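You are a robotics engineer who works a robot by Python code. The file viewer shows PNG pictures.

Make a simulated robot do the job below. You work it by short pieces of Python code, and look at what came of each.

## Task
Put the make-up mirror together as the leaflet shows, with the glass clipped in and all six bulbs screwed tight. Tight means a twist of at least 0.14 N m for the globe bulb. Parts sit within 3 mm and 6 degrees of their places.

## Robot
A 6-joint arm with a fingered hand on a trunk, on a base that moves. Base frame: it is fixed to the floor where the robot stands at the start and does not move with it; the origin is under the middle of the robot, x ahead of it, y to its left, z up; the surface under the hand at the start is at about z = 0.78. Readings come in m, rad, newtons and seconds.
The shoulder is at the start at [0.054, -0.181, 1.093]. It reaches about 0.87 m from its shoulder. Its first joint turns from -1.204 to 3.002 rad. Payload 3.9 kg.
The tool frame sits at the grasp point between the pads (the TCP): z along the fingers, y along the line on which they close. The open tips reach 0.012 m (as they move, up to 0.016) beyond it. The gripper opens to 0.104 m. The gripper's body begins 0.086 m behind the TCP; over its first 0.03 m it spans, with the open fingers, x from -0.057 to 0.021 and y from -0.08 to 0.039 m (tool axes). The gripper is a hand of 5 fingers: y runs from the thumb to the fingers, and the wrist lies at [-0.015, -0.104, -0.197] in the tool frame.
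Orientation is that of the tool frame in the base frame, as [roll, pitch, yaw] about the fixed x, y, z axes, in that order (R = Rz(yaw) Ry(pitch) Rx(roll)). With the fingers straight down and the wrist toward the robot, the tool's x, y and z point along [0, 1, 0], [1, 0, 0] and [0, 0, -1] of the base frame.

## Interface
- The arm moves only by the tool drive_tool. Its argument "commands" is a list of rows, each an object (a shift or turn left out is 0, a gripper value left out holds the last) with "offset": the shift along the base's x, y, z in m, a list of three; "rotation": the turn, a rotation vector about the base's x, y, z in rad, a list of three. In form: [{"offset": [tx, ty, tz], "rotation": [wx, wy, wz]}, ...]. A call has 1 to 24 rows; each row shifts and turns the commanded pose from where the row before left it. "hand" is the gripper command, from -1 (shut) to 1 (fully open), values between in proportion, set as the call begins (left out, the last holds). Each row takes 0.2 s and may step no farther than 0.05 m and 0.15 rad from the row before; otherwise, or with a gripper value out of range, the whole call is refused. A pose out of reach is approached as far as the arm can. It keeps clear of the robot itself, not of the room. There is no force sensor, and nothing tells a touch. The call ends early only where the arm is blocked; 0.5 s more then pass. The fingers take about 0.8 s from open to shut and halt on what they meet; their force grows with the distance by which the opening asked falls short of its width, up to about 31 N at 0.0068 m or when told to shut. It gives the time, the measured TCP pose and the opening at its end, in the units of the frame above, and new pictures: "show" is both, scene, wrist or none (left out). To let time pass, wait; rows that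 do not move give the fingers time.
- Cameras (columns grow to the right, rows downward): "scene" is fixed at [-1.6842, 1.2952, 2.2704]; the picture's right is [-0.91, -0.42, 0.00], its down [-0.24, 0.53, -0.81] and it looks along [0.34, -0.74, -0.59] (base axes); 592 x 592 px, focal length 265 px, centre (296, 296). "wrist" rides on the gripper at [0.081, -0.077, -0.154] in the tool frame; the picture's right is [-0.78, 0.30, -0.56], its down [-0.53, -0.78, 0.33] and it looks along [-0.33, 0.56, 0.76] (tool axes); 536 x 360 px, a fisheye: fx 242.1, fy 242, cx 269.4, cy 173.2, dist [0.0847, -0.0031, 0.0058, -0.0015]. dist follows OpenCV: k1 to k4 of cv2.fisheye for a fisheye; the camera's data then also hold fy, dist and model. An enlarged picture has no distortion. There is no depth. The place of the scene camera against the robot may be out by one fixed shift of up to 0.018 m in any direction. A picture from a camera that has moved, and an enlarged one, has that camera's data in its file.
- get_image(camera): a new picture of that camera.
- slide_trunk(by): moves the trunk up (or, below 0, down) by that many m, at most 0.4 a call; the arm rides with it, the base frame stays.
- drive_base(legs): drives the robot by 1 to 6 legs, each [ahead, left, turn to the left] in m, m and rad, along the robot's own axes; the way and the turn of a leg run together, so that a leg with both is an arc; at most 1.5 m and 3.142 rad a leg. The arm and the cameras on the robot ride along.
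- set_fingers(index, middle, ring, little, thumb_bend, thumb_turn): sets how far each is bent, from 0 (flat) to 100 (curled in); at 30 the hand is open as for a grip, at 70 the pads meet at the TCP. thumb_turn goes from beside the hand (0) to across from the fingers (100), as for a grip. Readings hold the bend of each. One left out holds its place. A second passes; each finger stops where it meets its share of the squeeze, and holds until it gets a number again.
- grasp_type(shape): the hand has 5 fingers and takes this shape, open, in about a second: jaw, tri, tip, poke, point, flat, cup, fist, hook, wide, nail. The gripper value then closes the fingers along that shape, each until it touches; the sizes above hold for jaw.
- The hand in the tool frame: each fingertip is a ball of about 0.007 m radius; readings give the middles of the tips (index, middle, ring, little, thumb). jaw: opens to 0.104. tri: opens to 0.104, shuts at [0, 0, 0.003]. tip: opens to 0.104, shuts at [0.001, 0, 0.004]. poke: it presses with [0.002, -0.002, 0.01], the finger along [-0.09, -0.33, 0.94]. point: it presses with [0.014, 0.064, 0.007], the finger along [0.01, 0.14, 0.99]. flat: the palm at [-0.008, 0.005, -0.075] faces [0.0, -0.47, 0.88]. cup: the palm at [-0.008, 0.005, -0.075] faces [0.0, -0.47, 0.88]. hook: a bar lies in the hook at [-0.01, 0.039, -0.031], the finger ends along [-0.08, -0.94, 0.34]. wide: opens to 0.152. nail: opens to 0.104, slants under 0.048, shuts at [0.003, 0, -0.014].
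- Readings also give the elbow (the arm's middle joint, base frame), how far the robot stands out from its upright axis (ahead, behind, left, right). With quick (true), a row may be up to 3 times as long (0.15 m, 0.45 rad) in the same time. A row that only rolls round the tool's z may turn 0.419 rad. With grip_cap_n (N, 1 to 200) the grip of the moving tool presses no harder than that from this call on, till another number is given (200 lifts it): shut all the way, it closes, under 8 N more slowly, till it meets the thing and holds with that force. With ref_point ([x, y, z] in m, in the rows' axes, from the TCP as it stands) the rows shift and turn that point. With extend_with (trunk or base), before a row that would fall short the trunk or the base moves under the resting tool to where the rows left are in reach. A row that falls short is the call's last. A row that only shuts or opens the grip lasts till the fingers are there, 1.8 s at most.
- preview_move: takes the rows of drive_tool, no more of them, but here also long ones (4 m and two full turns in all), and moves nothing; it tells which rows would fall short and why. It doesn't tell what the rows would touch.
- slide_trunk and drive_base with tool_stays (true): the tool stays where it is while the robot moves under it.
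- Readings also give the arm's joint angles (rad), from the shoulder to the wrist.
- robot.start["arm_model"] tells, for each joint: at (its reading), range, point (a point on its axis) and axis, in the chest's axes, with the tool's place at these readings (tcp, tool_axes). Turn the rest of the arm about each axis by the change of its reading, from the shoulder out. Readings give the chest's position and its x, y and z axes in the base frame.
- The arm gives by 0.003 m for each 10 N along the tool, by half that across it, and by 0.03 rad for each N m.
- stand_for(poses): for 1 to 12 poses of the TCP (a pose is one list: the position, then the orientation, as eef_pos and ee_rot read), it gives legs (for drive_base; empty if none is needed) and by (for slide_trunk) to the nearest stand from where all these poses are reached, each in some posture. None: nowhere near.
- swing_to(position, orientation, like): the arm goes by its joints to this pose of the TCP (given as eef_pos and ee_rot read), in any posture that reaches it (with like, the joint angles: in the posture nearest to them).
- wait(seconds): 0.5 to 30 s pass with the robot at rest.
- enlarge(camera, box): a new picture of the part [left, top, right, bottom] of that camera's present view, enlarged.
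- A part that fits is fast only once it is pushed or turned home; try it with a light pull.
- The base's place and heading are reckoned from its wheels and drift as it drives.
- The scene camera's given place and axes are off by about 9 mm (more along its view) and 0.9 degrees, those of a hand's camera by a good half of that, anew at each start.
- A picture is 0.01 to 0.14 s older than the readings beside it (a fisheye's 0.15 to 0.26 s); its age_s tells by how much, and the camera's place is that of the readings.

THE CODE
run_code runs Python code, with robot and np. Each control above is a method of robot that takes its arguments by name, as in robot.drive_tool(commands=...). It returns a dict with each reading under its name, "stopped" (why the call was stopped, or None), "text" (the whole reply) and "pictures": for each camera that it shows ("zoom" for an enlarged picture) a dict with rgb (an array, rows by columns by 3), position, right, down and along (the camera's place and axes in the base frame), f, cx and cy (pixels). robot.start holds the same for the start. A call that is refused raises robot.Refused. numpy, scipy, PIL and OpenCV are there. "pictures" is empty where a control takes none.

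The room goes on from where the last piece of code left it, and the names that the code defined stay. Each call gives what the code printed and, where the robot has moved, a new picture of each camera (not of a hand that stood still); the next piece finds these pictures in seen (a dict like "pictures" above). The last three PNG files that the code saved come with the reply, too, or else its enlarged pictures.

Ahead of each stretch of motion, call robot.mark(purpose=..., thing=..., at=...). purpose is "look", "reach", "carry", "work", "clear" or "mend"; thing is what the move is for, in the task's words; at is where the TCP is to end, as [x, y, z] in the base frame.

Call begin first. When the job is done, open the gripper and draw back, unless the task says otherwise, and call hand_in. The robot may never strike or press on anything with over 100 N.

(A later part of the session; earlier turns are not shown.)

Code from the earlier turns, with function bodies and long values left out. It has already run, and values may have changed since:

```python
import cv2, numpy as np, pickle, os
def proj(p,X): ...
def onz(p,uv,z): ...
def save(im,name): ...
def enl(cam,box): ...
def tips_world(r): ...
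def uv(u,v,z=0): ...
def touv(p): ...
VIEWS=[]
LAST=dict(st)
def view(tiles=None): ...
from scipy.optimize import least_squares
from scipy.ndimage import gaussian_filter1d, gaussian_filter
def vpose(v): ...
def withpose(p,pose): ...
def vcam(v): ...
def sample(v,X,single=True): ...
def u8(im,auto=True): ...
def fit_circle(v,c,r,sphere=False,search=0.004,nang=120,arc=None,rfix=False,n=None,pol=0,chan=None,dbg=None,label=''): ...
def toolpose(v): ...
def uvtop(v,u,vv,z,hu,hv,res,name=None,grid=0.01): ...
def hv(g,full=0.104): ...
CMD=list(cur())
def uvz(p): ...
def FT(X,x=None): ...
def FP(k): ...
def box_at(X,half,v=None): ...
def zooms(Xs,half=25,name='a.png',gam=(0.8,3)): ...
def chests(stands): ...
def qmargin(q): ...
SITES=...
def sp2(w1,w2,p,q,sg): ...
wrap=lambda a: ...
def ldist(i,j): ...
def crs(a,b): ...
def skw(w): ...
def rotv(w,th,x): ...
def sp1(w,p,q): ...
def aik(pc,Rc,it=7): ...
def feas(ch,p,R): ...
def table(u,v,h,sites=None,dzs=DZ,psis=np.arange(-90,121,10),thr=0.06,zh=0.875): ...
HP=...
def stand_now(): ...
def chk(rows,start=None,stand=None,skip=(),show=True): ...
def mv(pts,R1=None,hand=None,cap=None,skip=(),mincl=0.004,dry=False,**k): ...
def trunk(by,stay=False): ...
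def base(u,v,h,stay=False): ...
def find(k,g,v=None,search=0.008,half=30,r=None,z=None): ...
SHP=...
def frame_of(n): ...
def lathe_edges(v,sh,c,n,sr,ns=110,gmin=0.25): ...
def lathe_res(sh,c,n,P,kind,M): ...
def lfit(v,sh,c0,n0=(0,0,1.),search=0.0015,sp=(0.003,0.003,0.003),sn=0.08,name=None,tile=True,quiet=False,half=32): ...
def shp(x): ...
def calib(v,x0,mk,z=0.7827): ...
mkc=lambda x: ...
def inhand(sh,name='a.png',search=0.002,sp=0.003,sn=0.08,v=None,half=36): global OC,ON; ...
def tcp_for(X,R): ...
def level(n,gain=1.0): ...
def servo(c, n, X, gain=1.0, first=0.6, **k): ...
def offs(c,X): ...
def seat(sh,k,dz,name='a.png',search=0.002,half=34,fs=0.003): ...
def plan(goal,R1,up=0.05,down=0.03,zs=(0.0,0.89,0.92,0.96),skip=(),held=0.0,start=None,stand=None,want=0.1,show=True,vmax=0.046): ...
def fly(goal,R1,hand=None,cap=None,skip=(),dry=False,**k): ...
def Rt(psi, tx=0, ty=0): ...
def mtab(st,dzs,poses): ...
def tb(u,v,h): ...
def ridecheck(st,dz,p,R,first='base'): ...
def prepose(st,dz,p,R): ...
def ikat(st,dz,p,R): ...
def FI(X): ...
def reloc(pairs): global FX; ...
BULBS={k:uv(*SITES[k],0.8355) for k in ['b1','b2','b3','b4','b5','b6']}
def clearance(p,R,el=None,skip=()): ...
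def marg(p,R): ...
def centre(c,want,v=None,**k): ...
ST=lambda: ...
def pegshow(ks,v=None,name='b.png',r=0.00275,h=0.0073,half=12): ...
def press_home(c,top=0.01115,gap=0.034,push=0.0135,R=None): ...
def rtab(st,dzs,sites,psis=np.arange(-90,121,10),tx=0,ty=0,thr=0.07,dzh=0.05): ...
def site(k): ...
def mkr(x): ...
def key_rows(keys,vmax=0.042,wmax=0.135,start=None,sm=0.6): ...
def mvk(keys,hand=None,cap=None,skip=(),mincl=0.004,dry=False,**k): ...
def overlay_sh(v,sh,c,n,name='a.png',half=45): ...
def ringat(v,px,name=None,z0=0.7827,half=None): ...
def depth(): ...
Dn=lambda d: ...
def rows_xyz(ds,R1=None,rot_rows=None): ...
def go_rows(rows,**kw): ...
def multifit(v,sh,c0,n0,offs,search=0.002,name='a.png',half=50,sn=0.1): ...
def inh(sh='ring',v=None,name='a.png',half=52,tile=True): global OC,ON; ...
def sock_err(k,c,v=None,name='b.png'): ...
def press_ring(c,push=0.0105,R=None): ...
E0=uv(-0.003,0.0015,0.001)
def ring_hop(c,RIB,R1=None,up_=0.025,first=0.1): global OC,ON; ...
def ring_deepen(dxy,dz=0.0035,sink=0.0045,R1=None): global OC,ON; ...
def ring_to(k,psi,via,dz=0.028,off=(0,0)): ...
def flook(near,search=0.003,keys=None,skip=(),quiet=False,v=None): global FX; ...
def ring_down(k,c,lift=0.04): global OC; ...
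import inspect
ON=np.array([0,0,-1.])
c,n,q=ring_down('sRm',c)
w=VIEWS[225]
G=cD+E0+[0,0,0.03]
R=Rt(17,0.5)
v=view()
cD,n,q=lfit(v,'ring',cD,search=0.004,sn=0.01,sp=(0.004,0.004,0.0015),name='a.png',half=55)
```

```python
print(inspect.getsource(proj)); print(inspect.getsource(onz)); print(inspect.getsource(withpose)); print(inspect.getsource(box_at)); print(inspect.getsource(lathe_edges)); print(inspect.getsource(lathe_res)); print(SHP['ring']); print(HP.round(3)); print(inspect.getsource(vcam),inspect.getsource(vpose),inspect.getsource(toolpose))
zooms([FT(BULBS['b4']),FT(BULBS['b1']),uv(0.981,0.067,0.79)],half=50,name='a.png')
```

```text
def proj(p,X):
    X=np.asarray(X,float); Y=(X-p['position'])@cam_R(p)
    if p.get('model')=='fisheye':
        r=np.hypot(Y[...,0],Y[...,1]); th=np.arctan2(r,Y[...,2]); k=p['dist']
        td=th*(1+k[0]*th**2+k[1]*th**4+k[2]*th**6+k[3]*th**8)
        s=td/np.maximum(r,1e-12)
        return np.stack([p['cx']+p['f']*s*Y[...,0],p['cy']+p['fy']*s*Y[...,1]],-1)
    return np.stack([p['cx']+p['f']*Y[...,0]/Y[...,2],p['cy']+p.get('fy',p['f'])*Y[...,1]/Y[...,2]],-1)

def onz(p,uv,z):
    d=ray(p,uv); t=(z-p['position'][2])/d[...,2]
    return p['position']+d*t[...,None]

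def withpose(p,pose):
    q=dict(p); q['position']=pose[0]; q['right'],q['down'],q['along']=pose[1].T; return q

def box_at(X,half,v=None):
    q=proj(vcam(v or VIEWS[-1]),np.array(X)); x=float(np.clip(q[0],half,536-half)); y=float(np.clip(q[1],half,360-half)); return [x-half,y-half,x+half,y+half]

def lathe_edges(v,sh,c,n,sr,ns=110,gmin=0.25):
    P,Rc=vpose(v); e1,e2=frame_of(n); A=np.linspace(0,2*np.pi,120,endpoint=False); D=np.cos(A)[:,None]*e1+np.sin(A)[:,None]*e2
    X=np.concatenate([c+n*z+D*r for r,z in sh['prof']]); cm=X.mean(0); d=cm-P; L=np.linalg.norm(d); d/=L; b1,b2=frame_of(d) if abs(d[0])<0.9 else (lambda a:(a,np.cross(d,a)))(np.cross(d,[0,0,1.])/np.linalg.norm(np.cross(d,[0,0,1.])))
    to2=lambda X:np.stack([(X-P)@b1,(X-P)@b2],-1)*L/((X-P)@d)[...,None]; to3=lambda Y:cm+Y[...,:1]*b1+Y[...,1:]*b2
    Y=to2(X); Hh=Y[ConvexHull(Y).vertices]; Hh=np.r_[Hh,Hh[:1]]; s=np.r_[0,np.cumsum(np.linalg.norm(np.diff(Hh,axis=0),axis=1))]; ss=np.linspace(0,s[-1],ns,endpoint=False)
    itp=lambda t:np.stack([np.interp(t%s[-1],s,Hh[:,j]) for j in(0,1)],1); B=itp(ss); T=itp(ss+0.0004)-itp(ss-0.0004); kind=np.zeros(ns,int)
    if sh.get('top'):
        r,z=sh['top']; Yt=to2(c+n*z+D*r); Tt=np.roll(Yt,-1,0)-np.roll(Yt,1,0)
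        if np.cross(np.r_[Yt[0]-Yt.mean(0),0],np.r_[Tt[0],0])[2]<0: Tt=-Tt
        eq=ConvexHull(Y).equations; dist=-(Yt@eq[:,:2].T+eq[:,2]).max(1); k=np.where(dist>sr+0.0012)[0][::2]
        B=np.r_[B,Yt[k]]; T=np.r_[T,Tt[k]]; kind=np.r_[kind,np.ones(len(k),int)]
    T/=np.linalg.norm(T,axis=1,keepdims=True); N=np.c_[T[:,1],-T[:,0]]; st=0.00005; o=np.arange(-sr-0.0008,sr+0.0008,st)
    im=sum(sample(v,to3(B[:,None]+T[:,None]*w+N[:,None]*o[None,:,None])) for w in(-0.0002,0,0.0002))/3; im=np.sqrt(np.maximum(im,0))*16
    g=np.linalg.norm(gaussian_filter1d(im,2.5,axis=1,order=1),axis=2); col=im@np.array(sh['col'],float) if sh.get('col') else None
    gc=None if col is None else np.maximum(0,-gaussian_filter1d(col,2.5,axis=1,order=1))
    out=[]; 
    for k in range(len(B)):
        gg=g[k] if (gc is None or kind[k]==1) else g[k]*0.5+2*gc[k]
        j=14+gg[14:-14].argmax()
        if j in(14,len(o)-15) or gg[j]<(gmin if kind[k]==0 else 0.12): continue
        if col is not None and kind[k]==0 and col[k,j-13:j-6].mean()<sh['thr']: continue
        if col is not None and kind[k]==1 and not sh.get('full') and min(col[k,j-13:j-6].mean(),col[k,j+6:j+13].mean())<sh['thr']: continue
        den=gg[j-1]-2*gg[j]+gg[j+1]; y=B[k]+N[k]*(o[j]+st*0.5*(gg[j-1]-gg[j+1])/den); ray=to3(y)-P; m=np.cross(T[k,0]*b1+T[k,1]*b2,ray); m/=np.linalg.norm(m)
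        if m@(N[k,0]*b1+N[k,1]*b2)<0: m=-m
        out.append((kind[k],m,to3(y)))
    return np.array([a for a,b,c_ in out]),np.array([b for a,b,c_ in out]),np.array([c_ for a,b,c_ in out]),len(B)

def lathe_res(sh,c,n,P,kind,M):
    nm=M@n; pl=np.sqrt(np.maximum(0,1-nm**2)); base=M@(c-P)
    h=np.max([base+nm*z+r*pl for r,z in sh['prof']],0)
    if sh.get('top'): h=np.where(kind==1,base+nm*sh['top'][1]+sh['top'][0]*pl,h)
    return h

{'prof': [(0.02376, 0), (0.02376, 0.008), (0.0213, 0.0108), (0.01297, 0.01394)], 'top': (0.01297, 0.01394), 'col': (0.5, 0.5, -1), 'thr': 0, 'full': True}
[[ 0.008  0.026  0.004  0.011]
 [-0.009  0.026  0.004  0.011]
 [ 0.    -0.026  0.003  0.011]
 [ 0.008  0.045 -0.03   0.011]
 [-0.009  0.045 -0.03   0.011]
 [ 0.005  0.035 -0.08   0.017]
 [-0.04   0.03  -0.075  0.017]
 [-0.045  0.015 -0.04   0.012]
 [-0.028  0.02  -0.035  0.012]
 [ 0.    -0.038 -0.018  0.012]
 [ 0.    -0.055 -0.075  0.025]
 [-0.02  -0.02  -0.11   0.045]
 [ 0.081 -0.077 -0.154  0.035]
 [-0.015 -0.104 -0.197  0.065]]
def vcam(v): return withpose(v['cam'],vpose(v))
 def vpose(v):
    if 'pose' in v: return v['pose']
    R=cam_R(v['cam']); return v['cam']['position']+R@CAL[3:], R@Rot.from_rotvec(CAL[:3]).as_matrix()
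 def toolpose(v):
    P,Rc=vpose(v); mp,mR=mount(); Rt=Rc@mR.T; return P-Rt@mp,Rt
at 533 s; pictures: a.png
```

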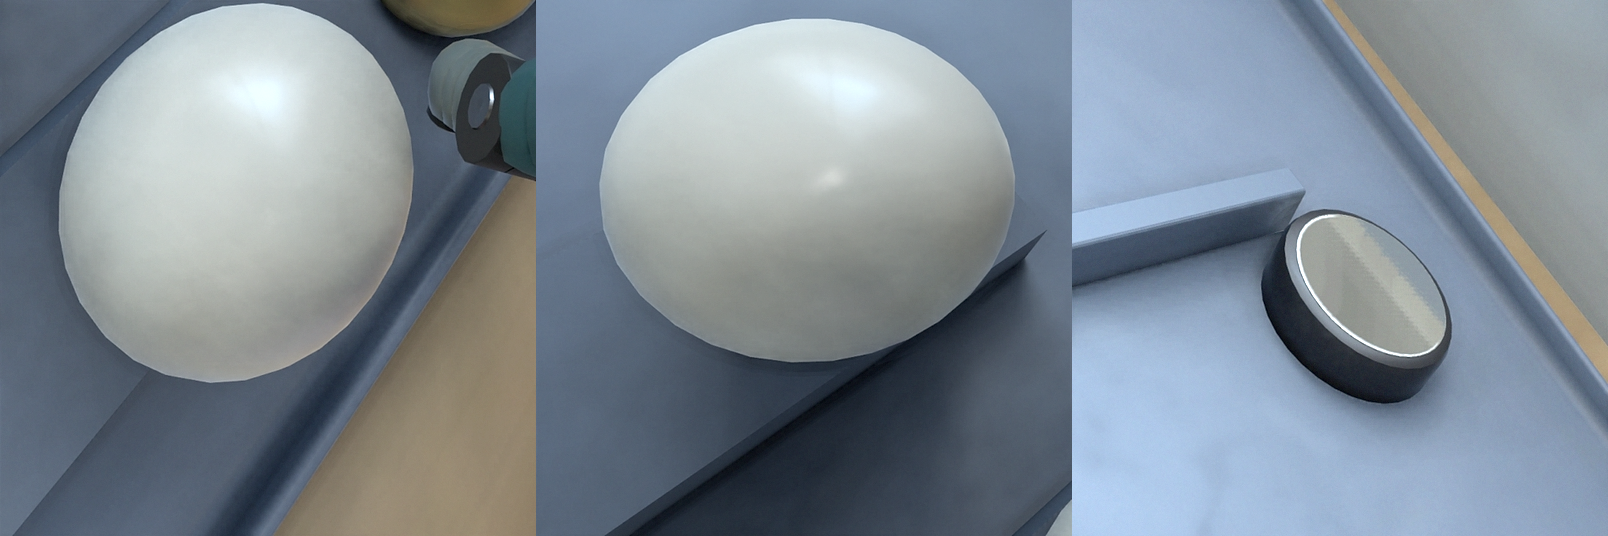

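```python
def ball(v,X0,r=0.0225,search=0.008,tile=True,name=None,rfree=False,quiet=False,zfix=None):
    P,Rc=vpose(v); X=np.array(X0,float); L=np.linalg.norm(X-P)
    if tile: v['tiles'].append(enl('wrist',box_at(X,min(175,242*(r+search+0.004)/L*1.15),v)))
    for sr in(search,0.002,0.0008):
        d=X-P; L=np.linalg.norm(d); d/=L; b1=np.cross(d,[0.3,0.9,0.1]); b1/=np.linalg.norm(b1); b2=np.cross(d,b1); A=np.linspace(0,2*np.pi,140,endpoint=False); D=np.cos(A)[:,None]*b1+np.sin(A)[:,None]*b2
        rr=r/np.sqrt(1-(r/L)**2); o=np.arange(-sr-0.0008,sr+0.0008,0.00005); Q=X+D[:,None]*(rr+o)[None,:,None]
        im=np.sqrt(np.maximum(sample(v,Q),0))*16; g=-gaussian_filter1d(im.mean(2),2.5,axis=1,order=1); j=14+np.nan_to_num(g[:,14:-14]).argmax(1); ok=(g[np.arange(len(A)),j]>0.3)&(j>14)&(j<len(o)-15)
        E=Q[np.arange(len(A)),j][ok]; W=E-P; W/=np.linalg.norm(W,axis=1,keepdims=True)
        if ok.sum()<15: print('  ball: too few edges'); return X,0
        def f(x):
            c=x[:3]-P; rs=(np.linalg.norm(np.cross(W,c),axis=1)-(x[3] if rfree else r))/0.0001
            return np.r_[rs,(x[:3]-X0)/0.02,(x[3]-r)/0.01,0 if zfix is None else (x[2]-zfix)/0.00003]
        x=np.r_[X,r]
        for fs in((20,5,1.5) if sr==search else (1.5,)): s=least_squares(f,x,loss='cauchy',f_scale=fs,x_scale=0.001); x=s.x
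        X=x[:3]
    inl=np.abs(s.fun[:len(W)])<2.5; q=inl.sum()/len(A); v['bres']=(A[ok],s.fun[:len(W)]*0.1)
    if name:
        z=withpose(v['tiles'][-1],vpose(v)); im=u8(z['rgb'].astype(float)**0.7*5.5)
        for Y,i in zip(E,inl): cv2.circle(im,tuple(int(a) for a in proj(z,Y)),2,(0,200,0) if i else (255,0,0),-1)
        save(im,name)
    if not quiet: print('  ball',uvz(X).round(4),'r %.4f q %.2f rms %.2f'%(x[3],q,np.std(s.fun[:len(W)][inl])*0.1))
    return X,q
v=VIEWS[-1]
for k,nm in(('b4','a.png'),('b1','b.png'),('b2',None)):
    X,q=ball(v,FT(BULBS[k]),name=nm); print(k,(uvz(X-FT(BULBS[k]))*1000).round(1), v['bres'][1][::6].round(2))
```

```text
ball [ 0.7821 -0.0524  0.8324] r 0.0225 q 1.00 rms 0.04
b4 [ 1.5  8.6 -4. ] [ 0.    0.    0.05  0.05 -0.04  0.    0.   -0.05 -0.09  0.05 -0.05 -0.05  0.09 -0.   -0.01  0.04 -0.05 -0.05  0.04 -0.   -0.05  0.05 -0.05 -0.05]
  ball [0.7878 0.0226 0.8324] r 0.0225 q 0.99 rms 0.04
b1 [ 5.6  8.6 -3.9] [-0.05  0.05  0.05  0.   -0.04  0.1   0.    0.    0.05 -0.05 -0.05  0.05 -0.1  -0.   -0.   -0.    0.05 -0.05  0.05 -0.    0.05 -0.   -0.    0.  ]
  ball [0.7135 0.0213 0.8237] r 0.0225 q 0.13 rms 0.12
b2 [  1.3   5.9 -12.6] [-0.33 -0.2   0.33 -0.26  0.   -0.27  0.35]
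at 533 s; pictures: a.png, b.png
```

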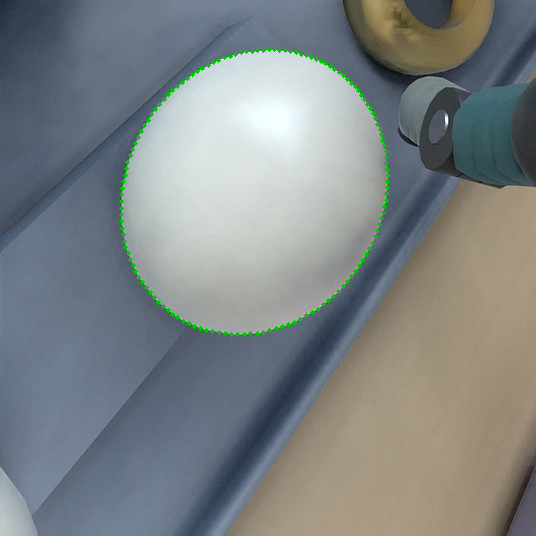

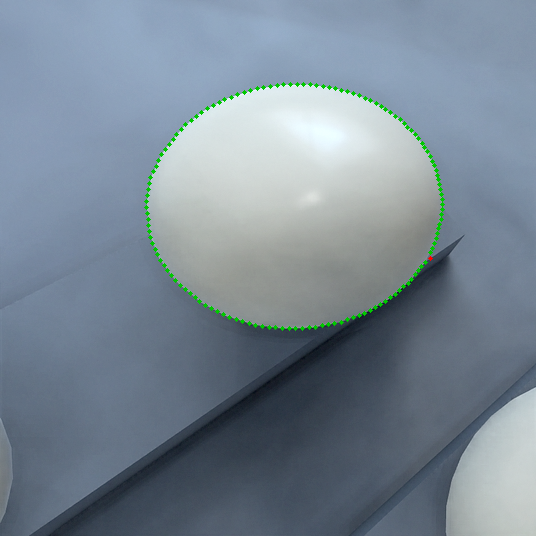

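```python
dirb=uv(np.cos(np.radians(-4.35)),np.sin(np.radians(-4.35)),0)
for i in range(3):
    BULBS['b%d'%(1+i)]=FI(uv(0.7878,0.0226,0.8345)-dirb*0.07*i); BULBS['b%d'%(4+i)]=FI(uv(0.7821,-0.0524,0.8345)-dirb*0.07*i)
print(ikat(ST(),0.17,cD+[0,0,0.012],CMD[1]))
RIB=uv(0.9065,-0.0350,cD[2]+0.014)
_mv=mv
def mv(*a,**k):
    k.setdefault('mincl',0.001); return _mv(*a,**k)
robot.mark(purpose='reach',thing='collar',at=[float(x) for x in cD+[0,0,0.012]])
c,q=ring_hop(cD,RIB,R1=Rt(-4.5,0.5),up_=0.027)
print('tips',[uvz(t).round(4).tolist() for t in tips_world()] if callable(tips_world) else '')
uvtop(VIEWS[-1],0.91,-0.036,0.7970,0.04,0.04,0.00012,name='a.png')
```

```text
ok 1 m 0.44 q [ 0.45  0.52  0.    1.08  0.63 -0.95 -0.27] elbow [ 0.452 -0.066  1.023] clear (np.float64(0.005271641220872092), 'b4')
  chk n 5 margin 0.44@5 dq 0.02 clear 0.002 b4@5
  t 534.7 tcp [ 0.8585 -0.0671  0.7959] gap 0.0543  defl uvz mm [2.4 0.9 4.2] rot [-0.0019  0.0027  0.    ]
  fit bottom [ 0.8558 -0.0703  0.783 ] tilt uv deg [-0.2  0. ] q 0.85
  in tool [-0.6 -1.6 12.2] [-0.    -0.004 -1.   ] pads at [ 8.1  8.6 10. ] gap 0.0438
  chk n 8 margin 0.31@8 dq 0.12 clear 0.002 b4@0
Traceback (most recent call last):
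  File "code356", line 10, in <module>
    c,q=ring_hop(cD,RIB,R1=Rt(-4.5,0.5),up_=0.027)
        ~~~~~~~~^^^^^^^^^^^^^^^^^^^^^^^^^^^^^^^^^^
  File "code333", line 9, in ring_hop
    go_rows(rows_xyz(ds,R1,rot_rows=list(range(1,len(ds)-1))))
    ~~~~~~~^^^^^^^^^^^^^^^^^^^^^^^^^^^^^^^^^^^^^^^^^^^^^^^^^^^
  File "code320", line 6, in go_rows
    if not t.startswith('every') or cl<0.004: raise RuntimeError('not moved: '+t[:200])
                                              ^^^^^^^^^^^^^^^^^^^^^^^^^^^^^^^^^^^^^^^^^
RuntimeError: not moved: every row is in reach
at 536 s; pictures: scene, wrist, 2262_zoom.png
```

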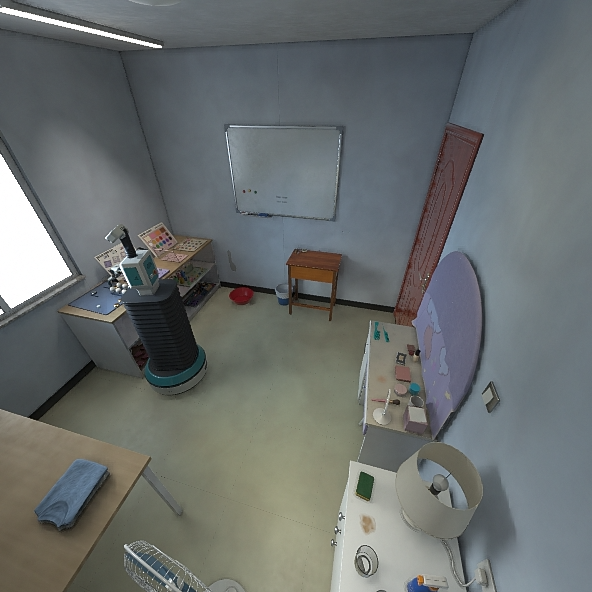

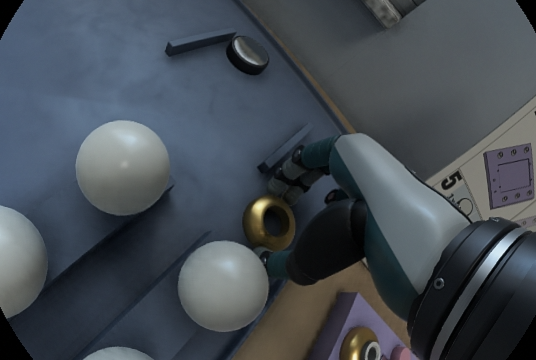

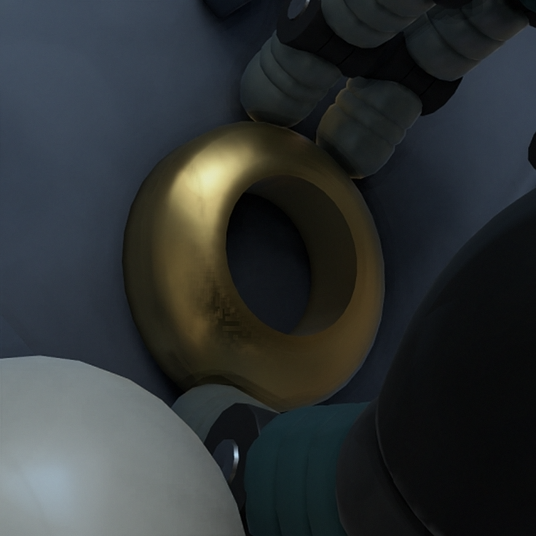

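```python
src=inspect.getsource(go_rows); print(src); exec(src.replace('cl<0.004','cl<0.001'))
c1=uv(0.8565,-0.070,0.783); up_=0.027
d=(RIB-c1)*[1,1,0]; wt=np.array([0.3,1,1,0.7]); wt/=wt.sum(); dz=0.7975-0.783+0.002-up_
ds=[[0,0,up_*0.42],[0,0,up_*0.58]]+[d*a for a in wt]+[[0,0,dz*0.7]]; ds[-2]=ds[-2]+[0,0,dz*0.3]
robot.mark(purpose='carry',thing='collar',at=[float(x) for x in RIB+[0,0,0.012]])
go_rows(rows_xyz(ds,Rt(-4.5,0.5),rot_rows=list(range(1,len(ds)-1))))
c,n,q=inh(name='b.png'); print('  to rib',(uvz(c-RIB)*1000).round(1))
uvtop(VIEWS[-1],0.91,-0.036,0.7970,0.04,0.04,0.00012,name='a.png')
p_,R_=toolpose(VIEWS[-1]); print([uvz(p_+R_@np.array(t)).round(4).tolist() for t in np.array(LAST['fingertips'])[[0,1,4]]])
```

```text
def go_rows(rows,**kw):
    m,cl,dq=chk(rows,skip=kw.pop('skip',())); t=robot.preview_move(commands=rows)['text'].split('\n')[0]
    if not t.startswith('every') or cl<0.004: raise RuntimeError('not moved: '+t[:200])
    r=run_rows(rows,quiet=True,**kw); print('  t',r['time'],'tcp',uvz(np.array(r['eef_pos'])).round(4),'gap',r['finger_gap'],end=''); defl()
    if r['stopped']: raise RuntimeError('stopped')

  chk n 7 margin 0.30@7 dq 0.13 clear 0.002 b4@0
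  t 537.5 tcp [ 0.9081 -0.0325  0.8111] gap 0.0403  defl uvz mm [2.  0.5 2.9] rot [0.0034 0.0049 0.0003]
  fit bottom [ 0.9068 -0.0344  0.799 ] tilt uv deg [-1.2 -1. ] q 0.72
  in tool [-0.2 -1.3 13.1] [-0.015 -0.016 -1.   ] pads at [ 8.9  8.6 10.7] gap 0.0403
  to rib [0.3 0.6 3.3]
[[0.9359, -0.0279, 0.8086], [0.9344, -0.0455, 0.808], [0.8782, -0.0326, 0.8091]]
at 537 s; pictures: scene, wrist, b.png, a.png
```

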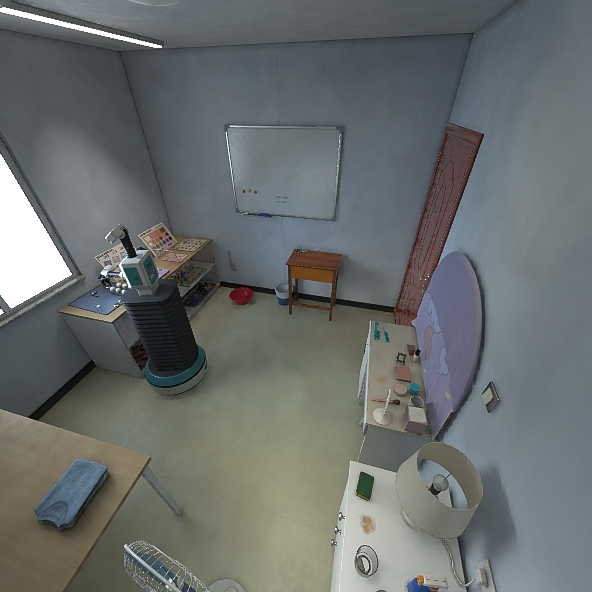

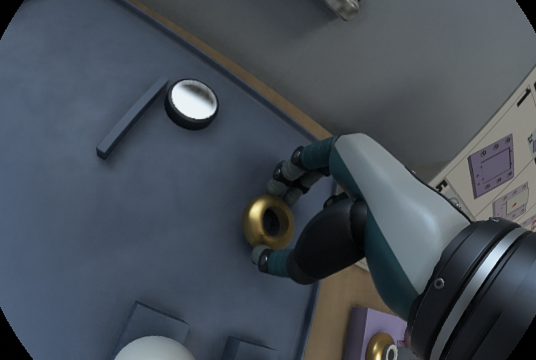

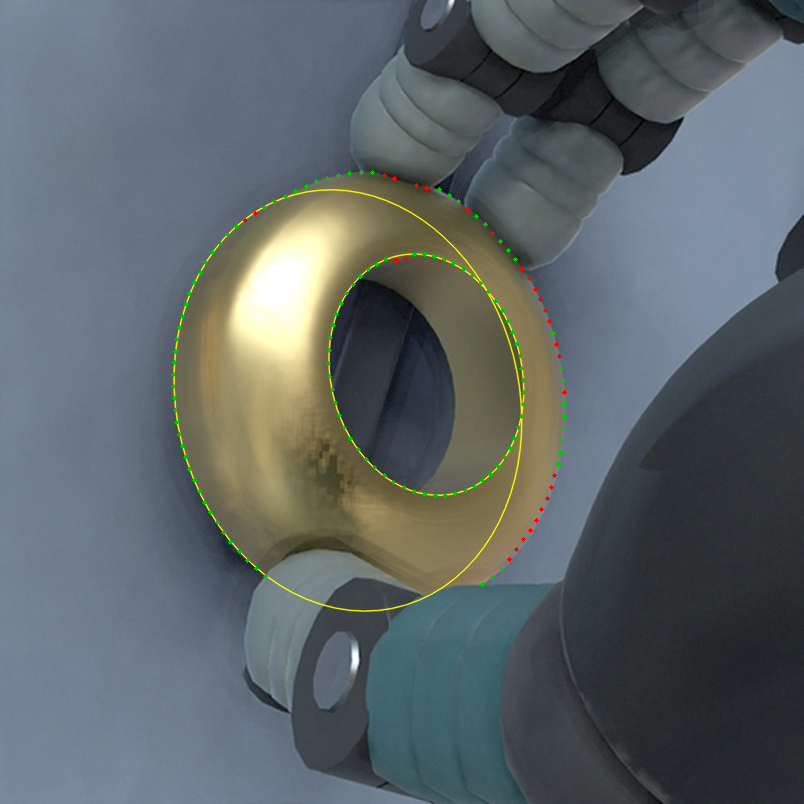

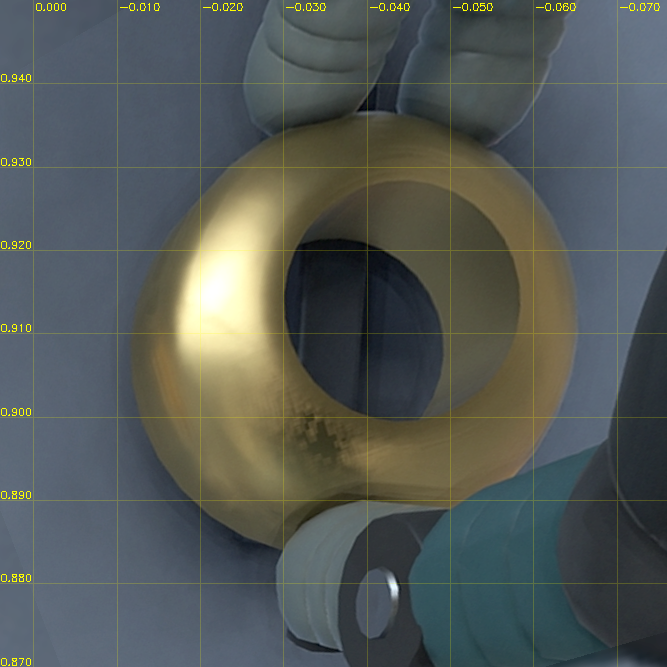

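```python
c,n,q=ring_deepen(uv(0,-0.0008,0),dz=0.003,sink=0.0065,R1=Rt(-4.5,1.5))
```

```text
chk n 1 margin 0.29@1 dq 0.01 clear 0.038 b4@1
  t 538.3 tcp [ 0.9071 -0.0337  0.8103] gap 0.0408  defl uvz mm [1.  0.1 5.1] rot [ 0.0022  0.002  -0.0007]
  chk n 3 margin 0.29@3 dq 0.02 clear 0.033 b4@3
  t 539.4 tcp [ 0.907  -0.0331  0.8038] gap 0.0495  defl uvz mm [0.9 0.7 5.1] rot [0.0011 0.0015 0.0012]
  chk n 2 margin 0.29@0 dq 0.01 clear 0.033 b4@0
  t 540.3 tcp [ 0.9081 -0.0341  0.8041] gap 0.0418  defl uvz mm [ 2.  -0.3  3.4] rot [0.0013 0.0035 0.0012]
  fit bottom [ 0.9095 -0.0342  0.7984] tilt uv deg [ 0.8 -1.2] q 0.84
  in tool [0.5 0.7 5.1] [-0.02   0.036 -0.999] pads at [1.9 3.8 1. ] gap 0.0418
at 540 s; pictures: scene, wrist, a.png
```

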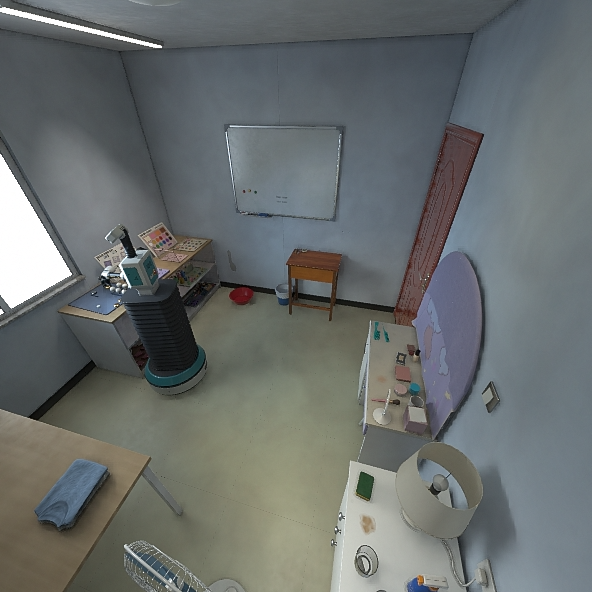

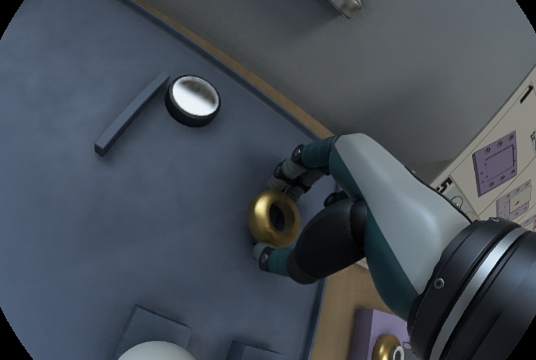

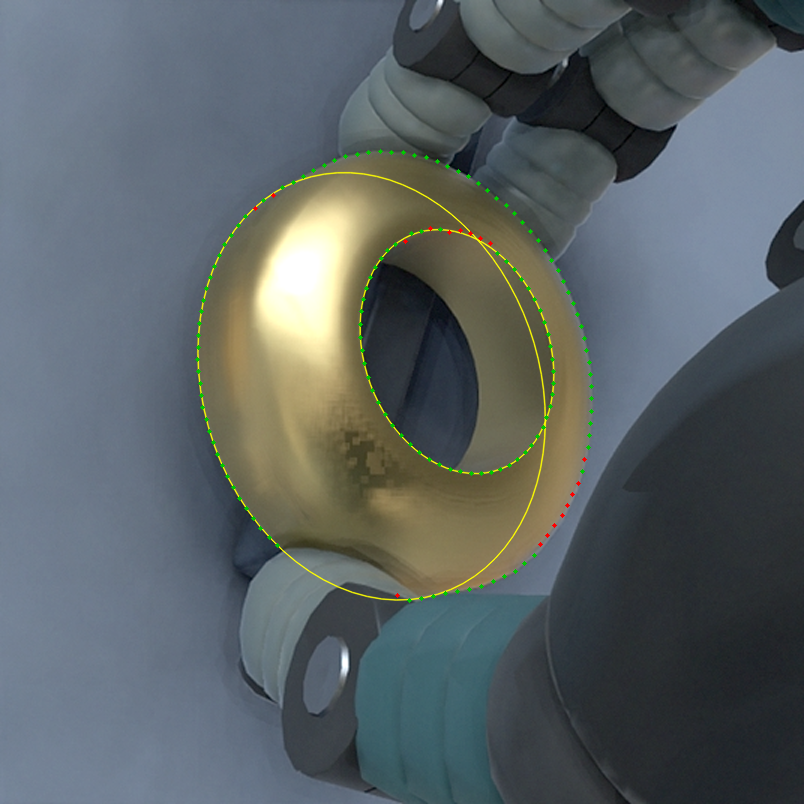

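```python
def setsite(k,X): SITES[k]=tuple(float(a) for a in touv(FI(X)))
setsite('lrib',uv(0.917,0.100,0.796))
# near parts: shift by the same correction as the bulbs
for k in('rE','rF','sil'): print(k,uvz(site(k)).round(3))
rtab(ST(),[0.14,0.17,0.20,0.22,0.245],['rE','rF','lrib','rib','sLm','sLn','sRn','k1','k2','sil','blk'])
```

```text
rE [0.637 0.093 0.797]
rF [0.621 0.16  0.797]
sil [0.749 0.224 0.797]
base [ 0.192  0.211 18.306] tx 0 ty 0  psi from -90
     dz 0.14                dz 0.17                dz 0.20                dz 0.22                dz 0.24               
rE   .........|.##########. .........|.##########. .........|.########### .........|.########### .........|.###########
rF   .........|.....#####.. .........|.....######. .........|.....######. .........|.....######. .........|.....#######
lrib .....####0####........ .......##0###......... .........|............ .........|............ .........|............
rib  ....#####0###......... .....####0##.......... .......##0#........... .........|............ .........|............
sLm  #####....|.....#####.. #######..|....#####... #########0########.... #########0#######..... #########0######......
sLn  #........|...........# ##.......|.........### ####.....|........#### #####....|.......##### ########.|......######
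sRn  .........|............ .........|............ .........|............ #........|............ #####....0............
k1   .........|............ .........|............ .........|.........### .........|........#### .........|......###...
k2   .........|............ .........|............ .........|............ .........|............ .........|............
sil  .........|....#######. .........|....######## .........|....#######. .........|....#######. .........|....######..
blk  .........|............ .........|............ .........|............ .........|............ .........|............
at 540 s; pictures: none, as the robot has not moved
```

```python
for ps in(-90,-80,-70,-60,-50): print(ps,ikat(ST(),0.245,FP('sRn')+[0,0,-0.004],Rt(ps))[:60],ikat(ST(),0.245,FP('sRn')+[0,0,0.05],Rt(ps))[:60])
robot.mark(purpose='carry',thing='collar',at=[float(x) for x in FP('sRn')])
trunk(0.075)
c,n,q=inh()
R=Rt(-75); G=FP('sRn')+[0,0,0.035]
rows=mvk([(uv(0.85,-0.15,0.895),Rt(-25)),(uv(0.68,-0.37,0.89),Rt(-66)),(G+[0,0,0.006],R),(G,R,0.01)],vmax=0.038,dry=True)
```

```text
-90 ok 1 m 0.39 q [-0.17  0.89  0.    1.01  0.33 -1.08  1.76] el ok 1 m 0.34 q [-0.42  1.11  0.    1.26  0.54 -1.15  1.91] el
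-80 ok 1 m 0.43 q [-0.28  0.93  0.    1.07  0.35 -0.96  1.69] el ok 1 m 0.27 q [-0.58  1.18  0.    1.32  0.56 -0.98  1.9 ] el
-70 ok 1 m 0.46 q [-0.38  0.96  0.    1.11  0.37 -0.82  1.61] el ok 1 m 0.18 q [-0.75  1.27  0.    1.35  0.55 -0.78  1.92] el
-60 ok 1 m 0.42 q [-0.45  0.99  0.    1.13  0.39 -0.67  1.52] el ok 1 m 0.09 q [-0.94  1.36  0.    1.34  0.48 -0.56  2.  ] el
-50 ok 1 m 0.27 q [-0.51  1.02  0.    1.12  0.43 -0.52  1.39] el ok 0 m 0.01 q [-1.12  1.44  0.    1.28  0.25 -0.33  2.23] el
  trunk 0.245 tcp [ 0.9071 -0.0343  0.8787] None
  fit bottom [ 0.9082 -0.0348  0.8731] tilt uv deg [ 0.2 -1.1] q 0.74
  in tool [ 0.5 -0.1  5.5] [-0.019  0.022 -1.   ] pads at [1.9 3.3 1.7] gap 0.0419
  chk n 16 margin 0.29@0 dq 0.13 clear 0.051 leaflet@3
at 542 s; pictures: scene, wrist, a.png
```

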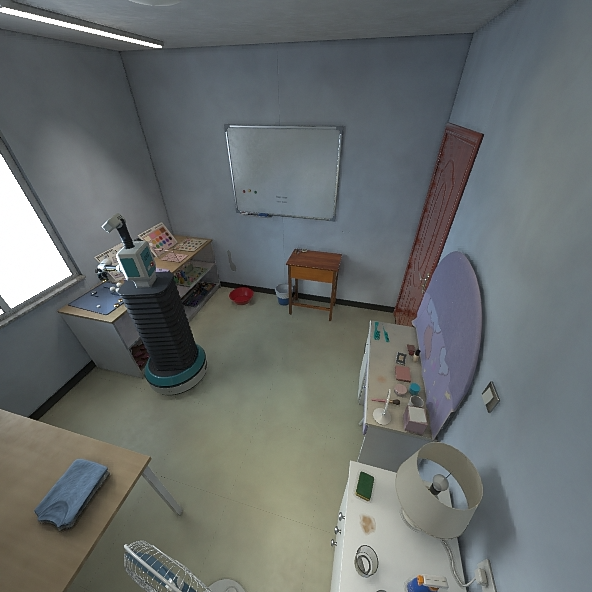

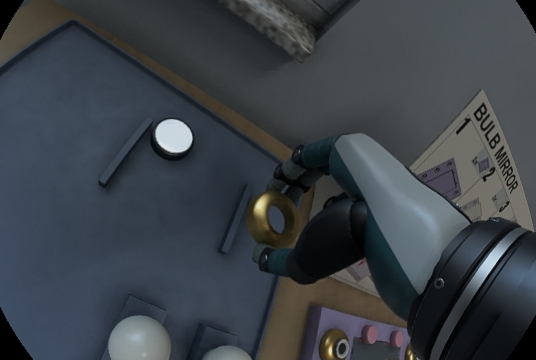

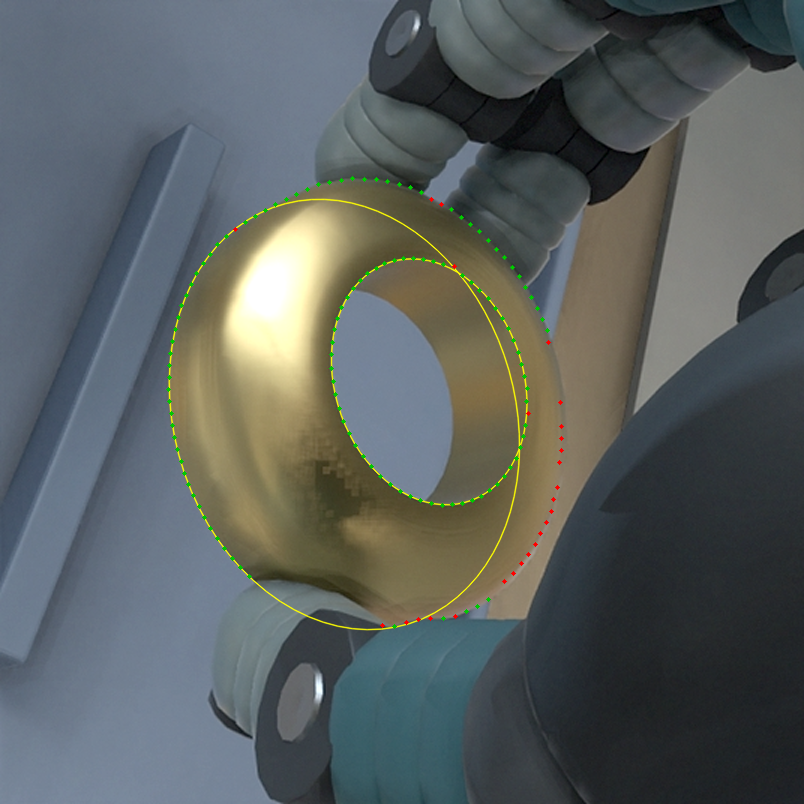

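```python
def ring_to(k,psi,via,dz=0.028,lift=0.035,tx=0):
    R=Rt(psi); R=level(R@ON)@R; G=tcp_for(FP(k)+[0,0,dz],R)+E0
    robot.mark(purpose='carry',thing='collar',at=[float(x) for x in FP(k)])
    mvk(([(CMD[0]+[0,0,lift],CMD[1],0.016)] if lift else [])+via+[(G+[0,0,0.006],R),(G,R,0.01)],vmax=0.038)
    v=flook(FP(k),search=.004); c,n,q=inh(v=v); f=fit_circle(v,FP(k),0.0119,search=0.002,rfix=True); print('  socket fit',f and (uvz(f['c']-FP(k)).round(4),f['q']),(uvz(c-FP(k))*1000).round(1))
    if q<0.4: raise RuntimeError('collar not seen in hand')
    servo(c,n,FP(k)+[0,0,0.003],vmax=0.012)
    v=flook(FP(k),search=.003,skip=(k,)); c,n,q=inh(v=v); sock_err(k,c); return c,n,q
c,n,q=ring_to('sRn',-75,via=[(uv(0.85,-0.15,0.89),Rt(-25)),(uv(0.68,-0.37,0.88),Rt(-66))],lift=0)
```

```text
chk n 15 margin 0.29@0 dq 0.13 clear 0.051 leaflet@3
  t 546.1 tcp [ 0.6084 -0.4262  0.8563] gap 0.0399  defl uvz mm [ 1.   0.1 -0.2] rot [-0.0041 -0.0031 -0.001 ]
frame ['sRf', 'sRm', 'sRn', 'oNRoFR'] rms 0.42 shift uvz mm [-20.8 -26.9   0.2] rot deg [ 0.06 -0.03 -1.93]
  fit bottom [ 0.6081 -0.4269  0.8494] tilt uv deg [0.5 0.5] q 0.82
  in tool [ 0.5 -0.4  6.3] [-0.008  0.021 -1.   ] pads at [3.6 3.2 2.6] gap 0.0399
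  socket fit (array([-0.0001, -0.0002,  0.    ]), np.float64(0.5166666666666667)) [-1.2  0.  28.3]
  chk n 3 margin 0.34@0 dq 0.06 clear 0.264 leaflet@3
  t 547.2 tcp [ 0.6088 -0.4255  0.8316] gap 0.0404  defl uvz mm [0.2 0.8 0.4] rot [-0.0056  0.0001 -0.0011]
frame ['sRf', 'sRm', 'oNRoFR'] rms 0.15 shift uvz mm [-20.7 -27.2  -1.2] rot deg [ 0.06  0.03 -1.97]
  fit bottom [ 0.6093 -0.4272  0.8239] tilt uv deg [-2.2 -0.6] q 0.81
  in tool [ 0.7 -0.1  6.2] [-0.051  0.019 -0.999] pads at [2.4 3.5 2.5] gap 0.0404
  err to socket [-0.13 -0.04  4.09]
at 547 s; pictures: scene, wrist, a.png, b.png
```

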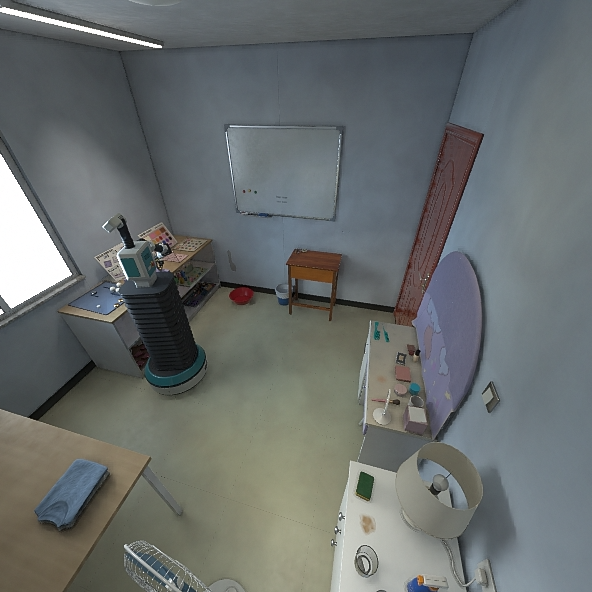

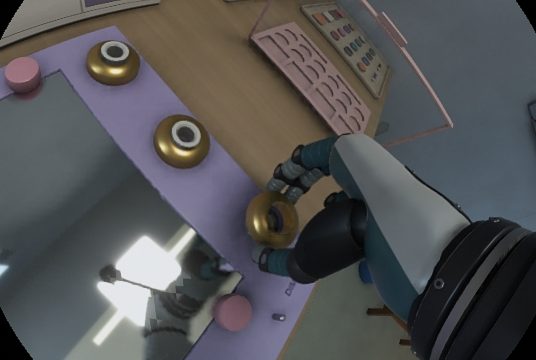

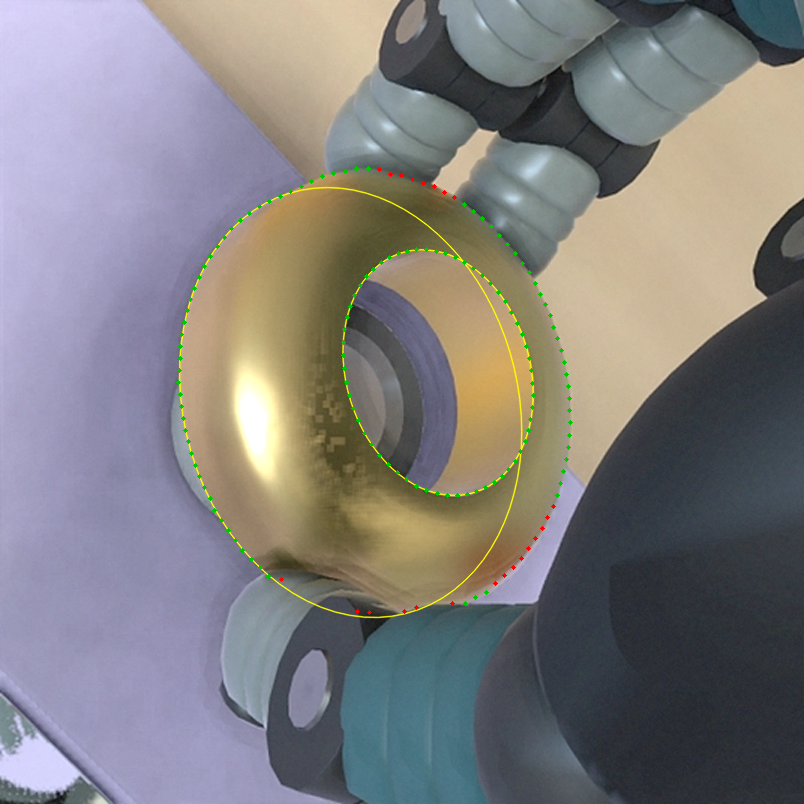

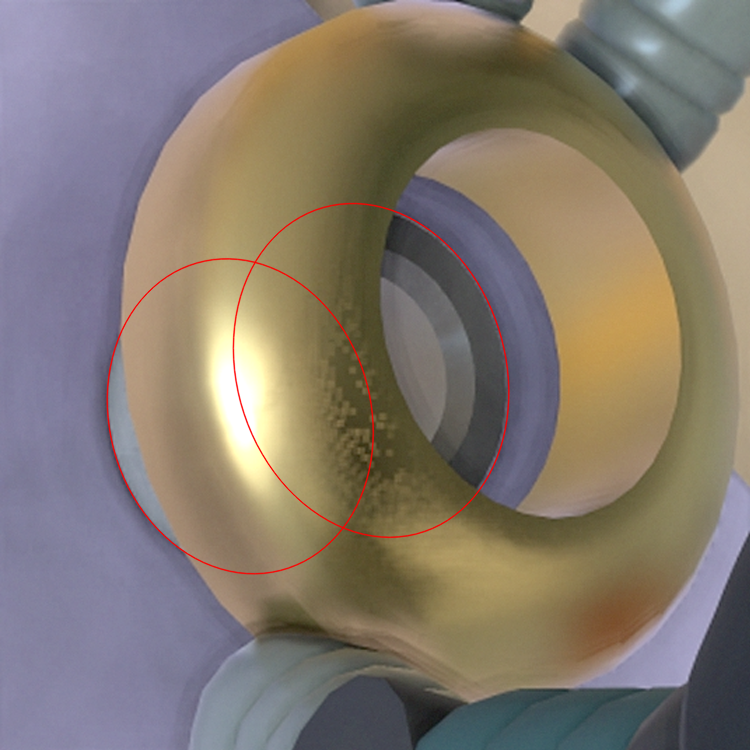

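```python
c,n,q=ring_down('sRn',c)
zooms([FP('k1'),FP('k2')],half=16,name='b.png')
```

```text
chk n 5 margin 0.45@5 dq 0.02 clear 0.257 b6@5
  t 548.7 tcp [ 0.6087 -0.4252  0.8174] gap 0.04  defl uvz mm [-0.1  1.1  1. ] rot [-0.008   0.0015 -0.0001]
  fit bottom [ 0.6096 -0.4256  0.8117] tilt uv deg [-2.6 -0.6] q 0.79
  in tool [ 0.9 -0.8  6.2] [-0.057  0.02  -0.998] pads at [2.4 3.6 2.6] gap 0.04
  above the frame 9.5 mm
  chk n 2 margin 0.33@2 dq 0.11 clear 0.257 b6@0
  t 550.8 tcp [ 0.6101 -0.4259  0.8558] gap 0.0544  defl uvz mm [ 1.3  0.5 -0.6] rot [-0.0063 -0.0011 -0.0031]
frame ['sRf', 'sRm', 'sRn', 'oNRoFR'] rms 0.24 shift uvz mm [-20.4 -28.2   0.1] rot deg [ 0.06  0.03 -2.1 ]
  fit bottom [ 0.6094 -0.4277  0.8039] tilt uv deg [-0.1 -0.3] q 0.70
  seat: du 0.01 dv 0.19 dz 0.54 mm, tilt 0.3 deg
at 551 s; pictures: scene, wrist, a.png, b.png
```

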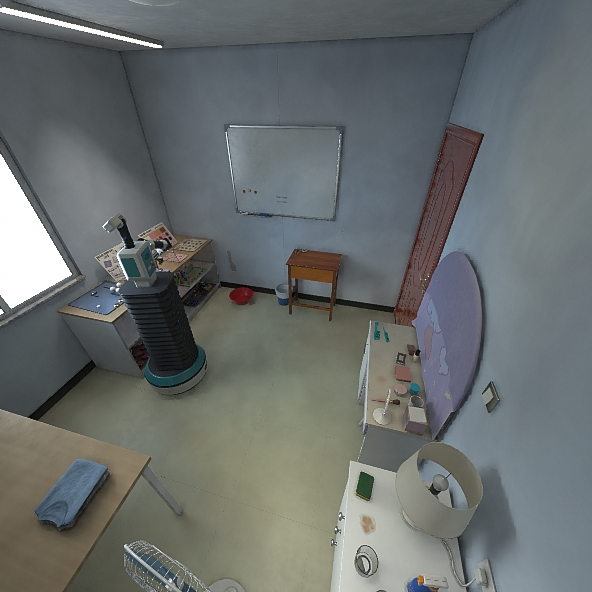

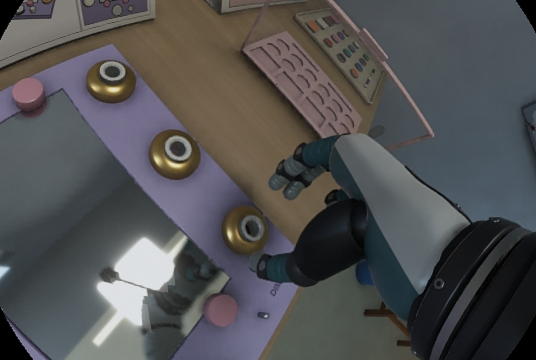

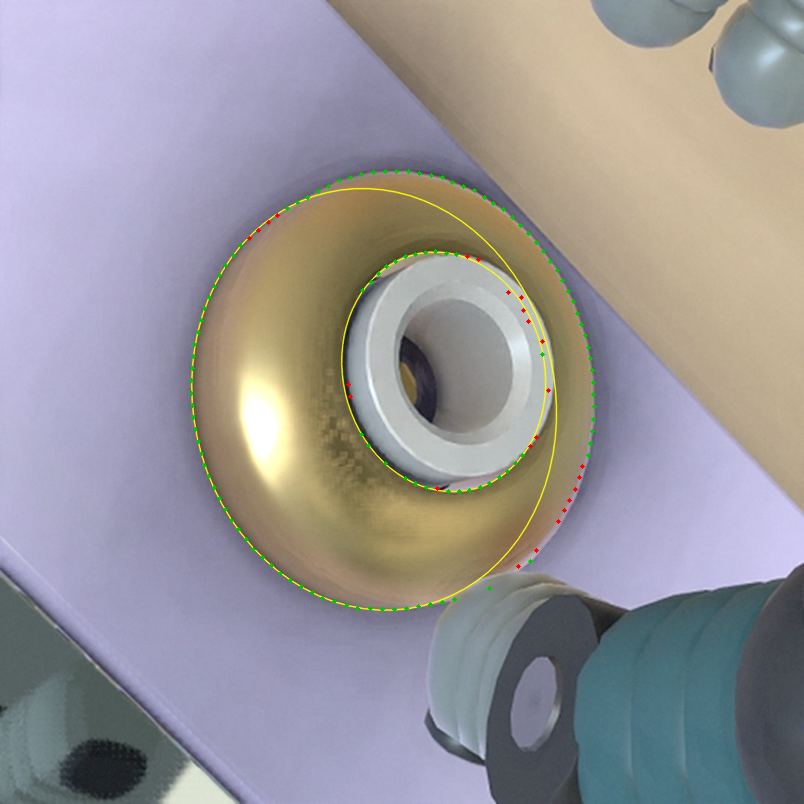

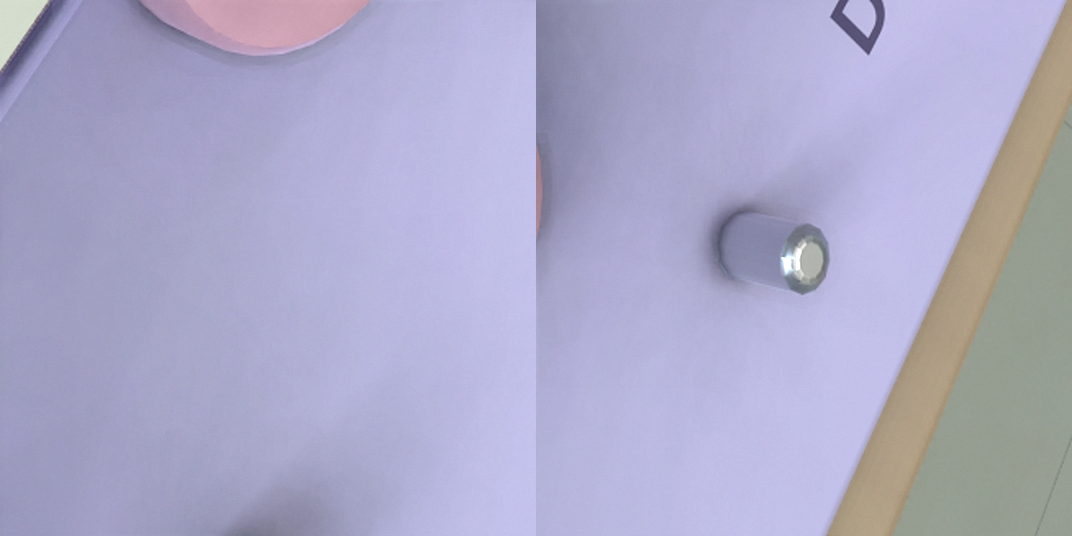

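```python
cE=uv(0.646,0.110,0.7835); cF=uv(0.633,0.177,0.7835)
for ps in(30,40,50,60,70): print(ps,ikat(ST(),0.245,cE+[0,0,0.012],Rt(ps)),'\n   F',ikat(ST(),0.245,cF+[0,0,0.022],Rt(ps)))
G=cE+[0,0,0.05]; R=Rt(50,0.5)
b=plan(G,R,zs=(0.0,0.89,0.92)); print([uvz(p).round(3) for p in b[1]])
rows=mvk([(uv(0.70,-0.33,0.885),Rt(-55)),(uv(0.76,-0.15,0.905),Rt(-20)),(uv(0.72,0.03,0.91),Rt(25)),(G+[0,0,0.045],R),(G,R,0.02)],dry=True)
```

```text
30 ok 1 m 0.14 q [-0.14  0.11  0.    1.76  0.24 -0.99 -0.22] elbow [0.254 0.004 1.014] clear (np.float64(0.019964603678166062), 'b3') 
   F ok 1 m -0.20 q [-0.11 -0.12  0.    1.77  0.04 -1.04 -0.26] elbow [0.241 0.078 1.014] clear (np.float64(0.07651408607081293), 'b3')
40 ok 1 m 0.23 q [-0.12  0.17  0.    1.76  0.41 -1.04 -0.41] elbow [ 0.266 -0.012  1.016] clear (np.float64(0.019103755405021364), 'b3') 
   F ok 1 m -0.11 q [-0.09 -0.06  0.    1.78  0.21 -1.1  -0.44] elbow [0.253 0.061 1.012] clear (np.float64(0.07515079412511551), 'b3')
50 ok 1 m 0.31 q [-0.09  0.22  0.    1.74  0.56 -1.09 -0.59] elbow [ 0.281 -0.026  1.02 ] clear (np.float64(0.01515438619415943), 'b3') 
   F ok 1 m -0.02 q [-0.06  0.    0.    1.77  0.35 -1.16 -0.6 ] elbow [0.267 0.046 1.012] clear (np.float64(0.07463693660348246), 'b3')
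60 ok 1 m 0.37 q [-0.05  0.26  0.    1.71  0.7  -1.16 -0.77] elbow [ 0.297 -0.034  1.023] clear (np.float64(0.007717910051415561), 'b3') 
   F ok 1 m 0.05 q [-0.02  0.05  0.    1.74  0.48 -1.24 -0.76] elbow [0.284 0.034 1.013] clear (np.float64(0.067573999352426), 'b3')
70 ok 1 m 0.41 q [-0.01  0.29  0.    1.66  0.8  -1.25 -0.94] elbow [ 0.314 -0.038  1.027] clear (np.float64(0.001412927179367772), 'b3') 
   F ok 1 m 0.14 q [ 0.02  0.09  0.    1.71  0.59 -1.32 -0.92] elbow [0.301 0.027 1.015] clear (np.float64(0.06120438628420163), 'b3')
  plan cost 191.7 margin -1.00 clear 0.014 n 20 z 0.92 off -0.16 (0.08, 0.92)
[array([ 0.609, -0.426,  0.906]), array([ 0.78 , -0.277,  0.92 ]), array([ 0.794, -0.062,  0.92 ]), array([0.646, 0.11 , 0.864]), array([0.646, 0.11 , 0.834])]
  chk n 21 margin 0.33@0 dq 0.16 clear 0.023 b3@21
at 551 s; pictures: scene, wrist
```

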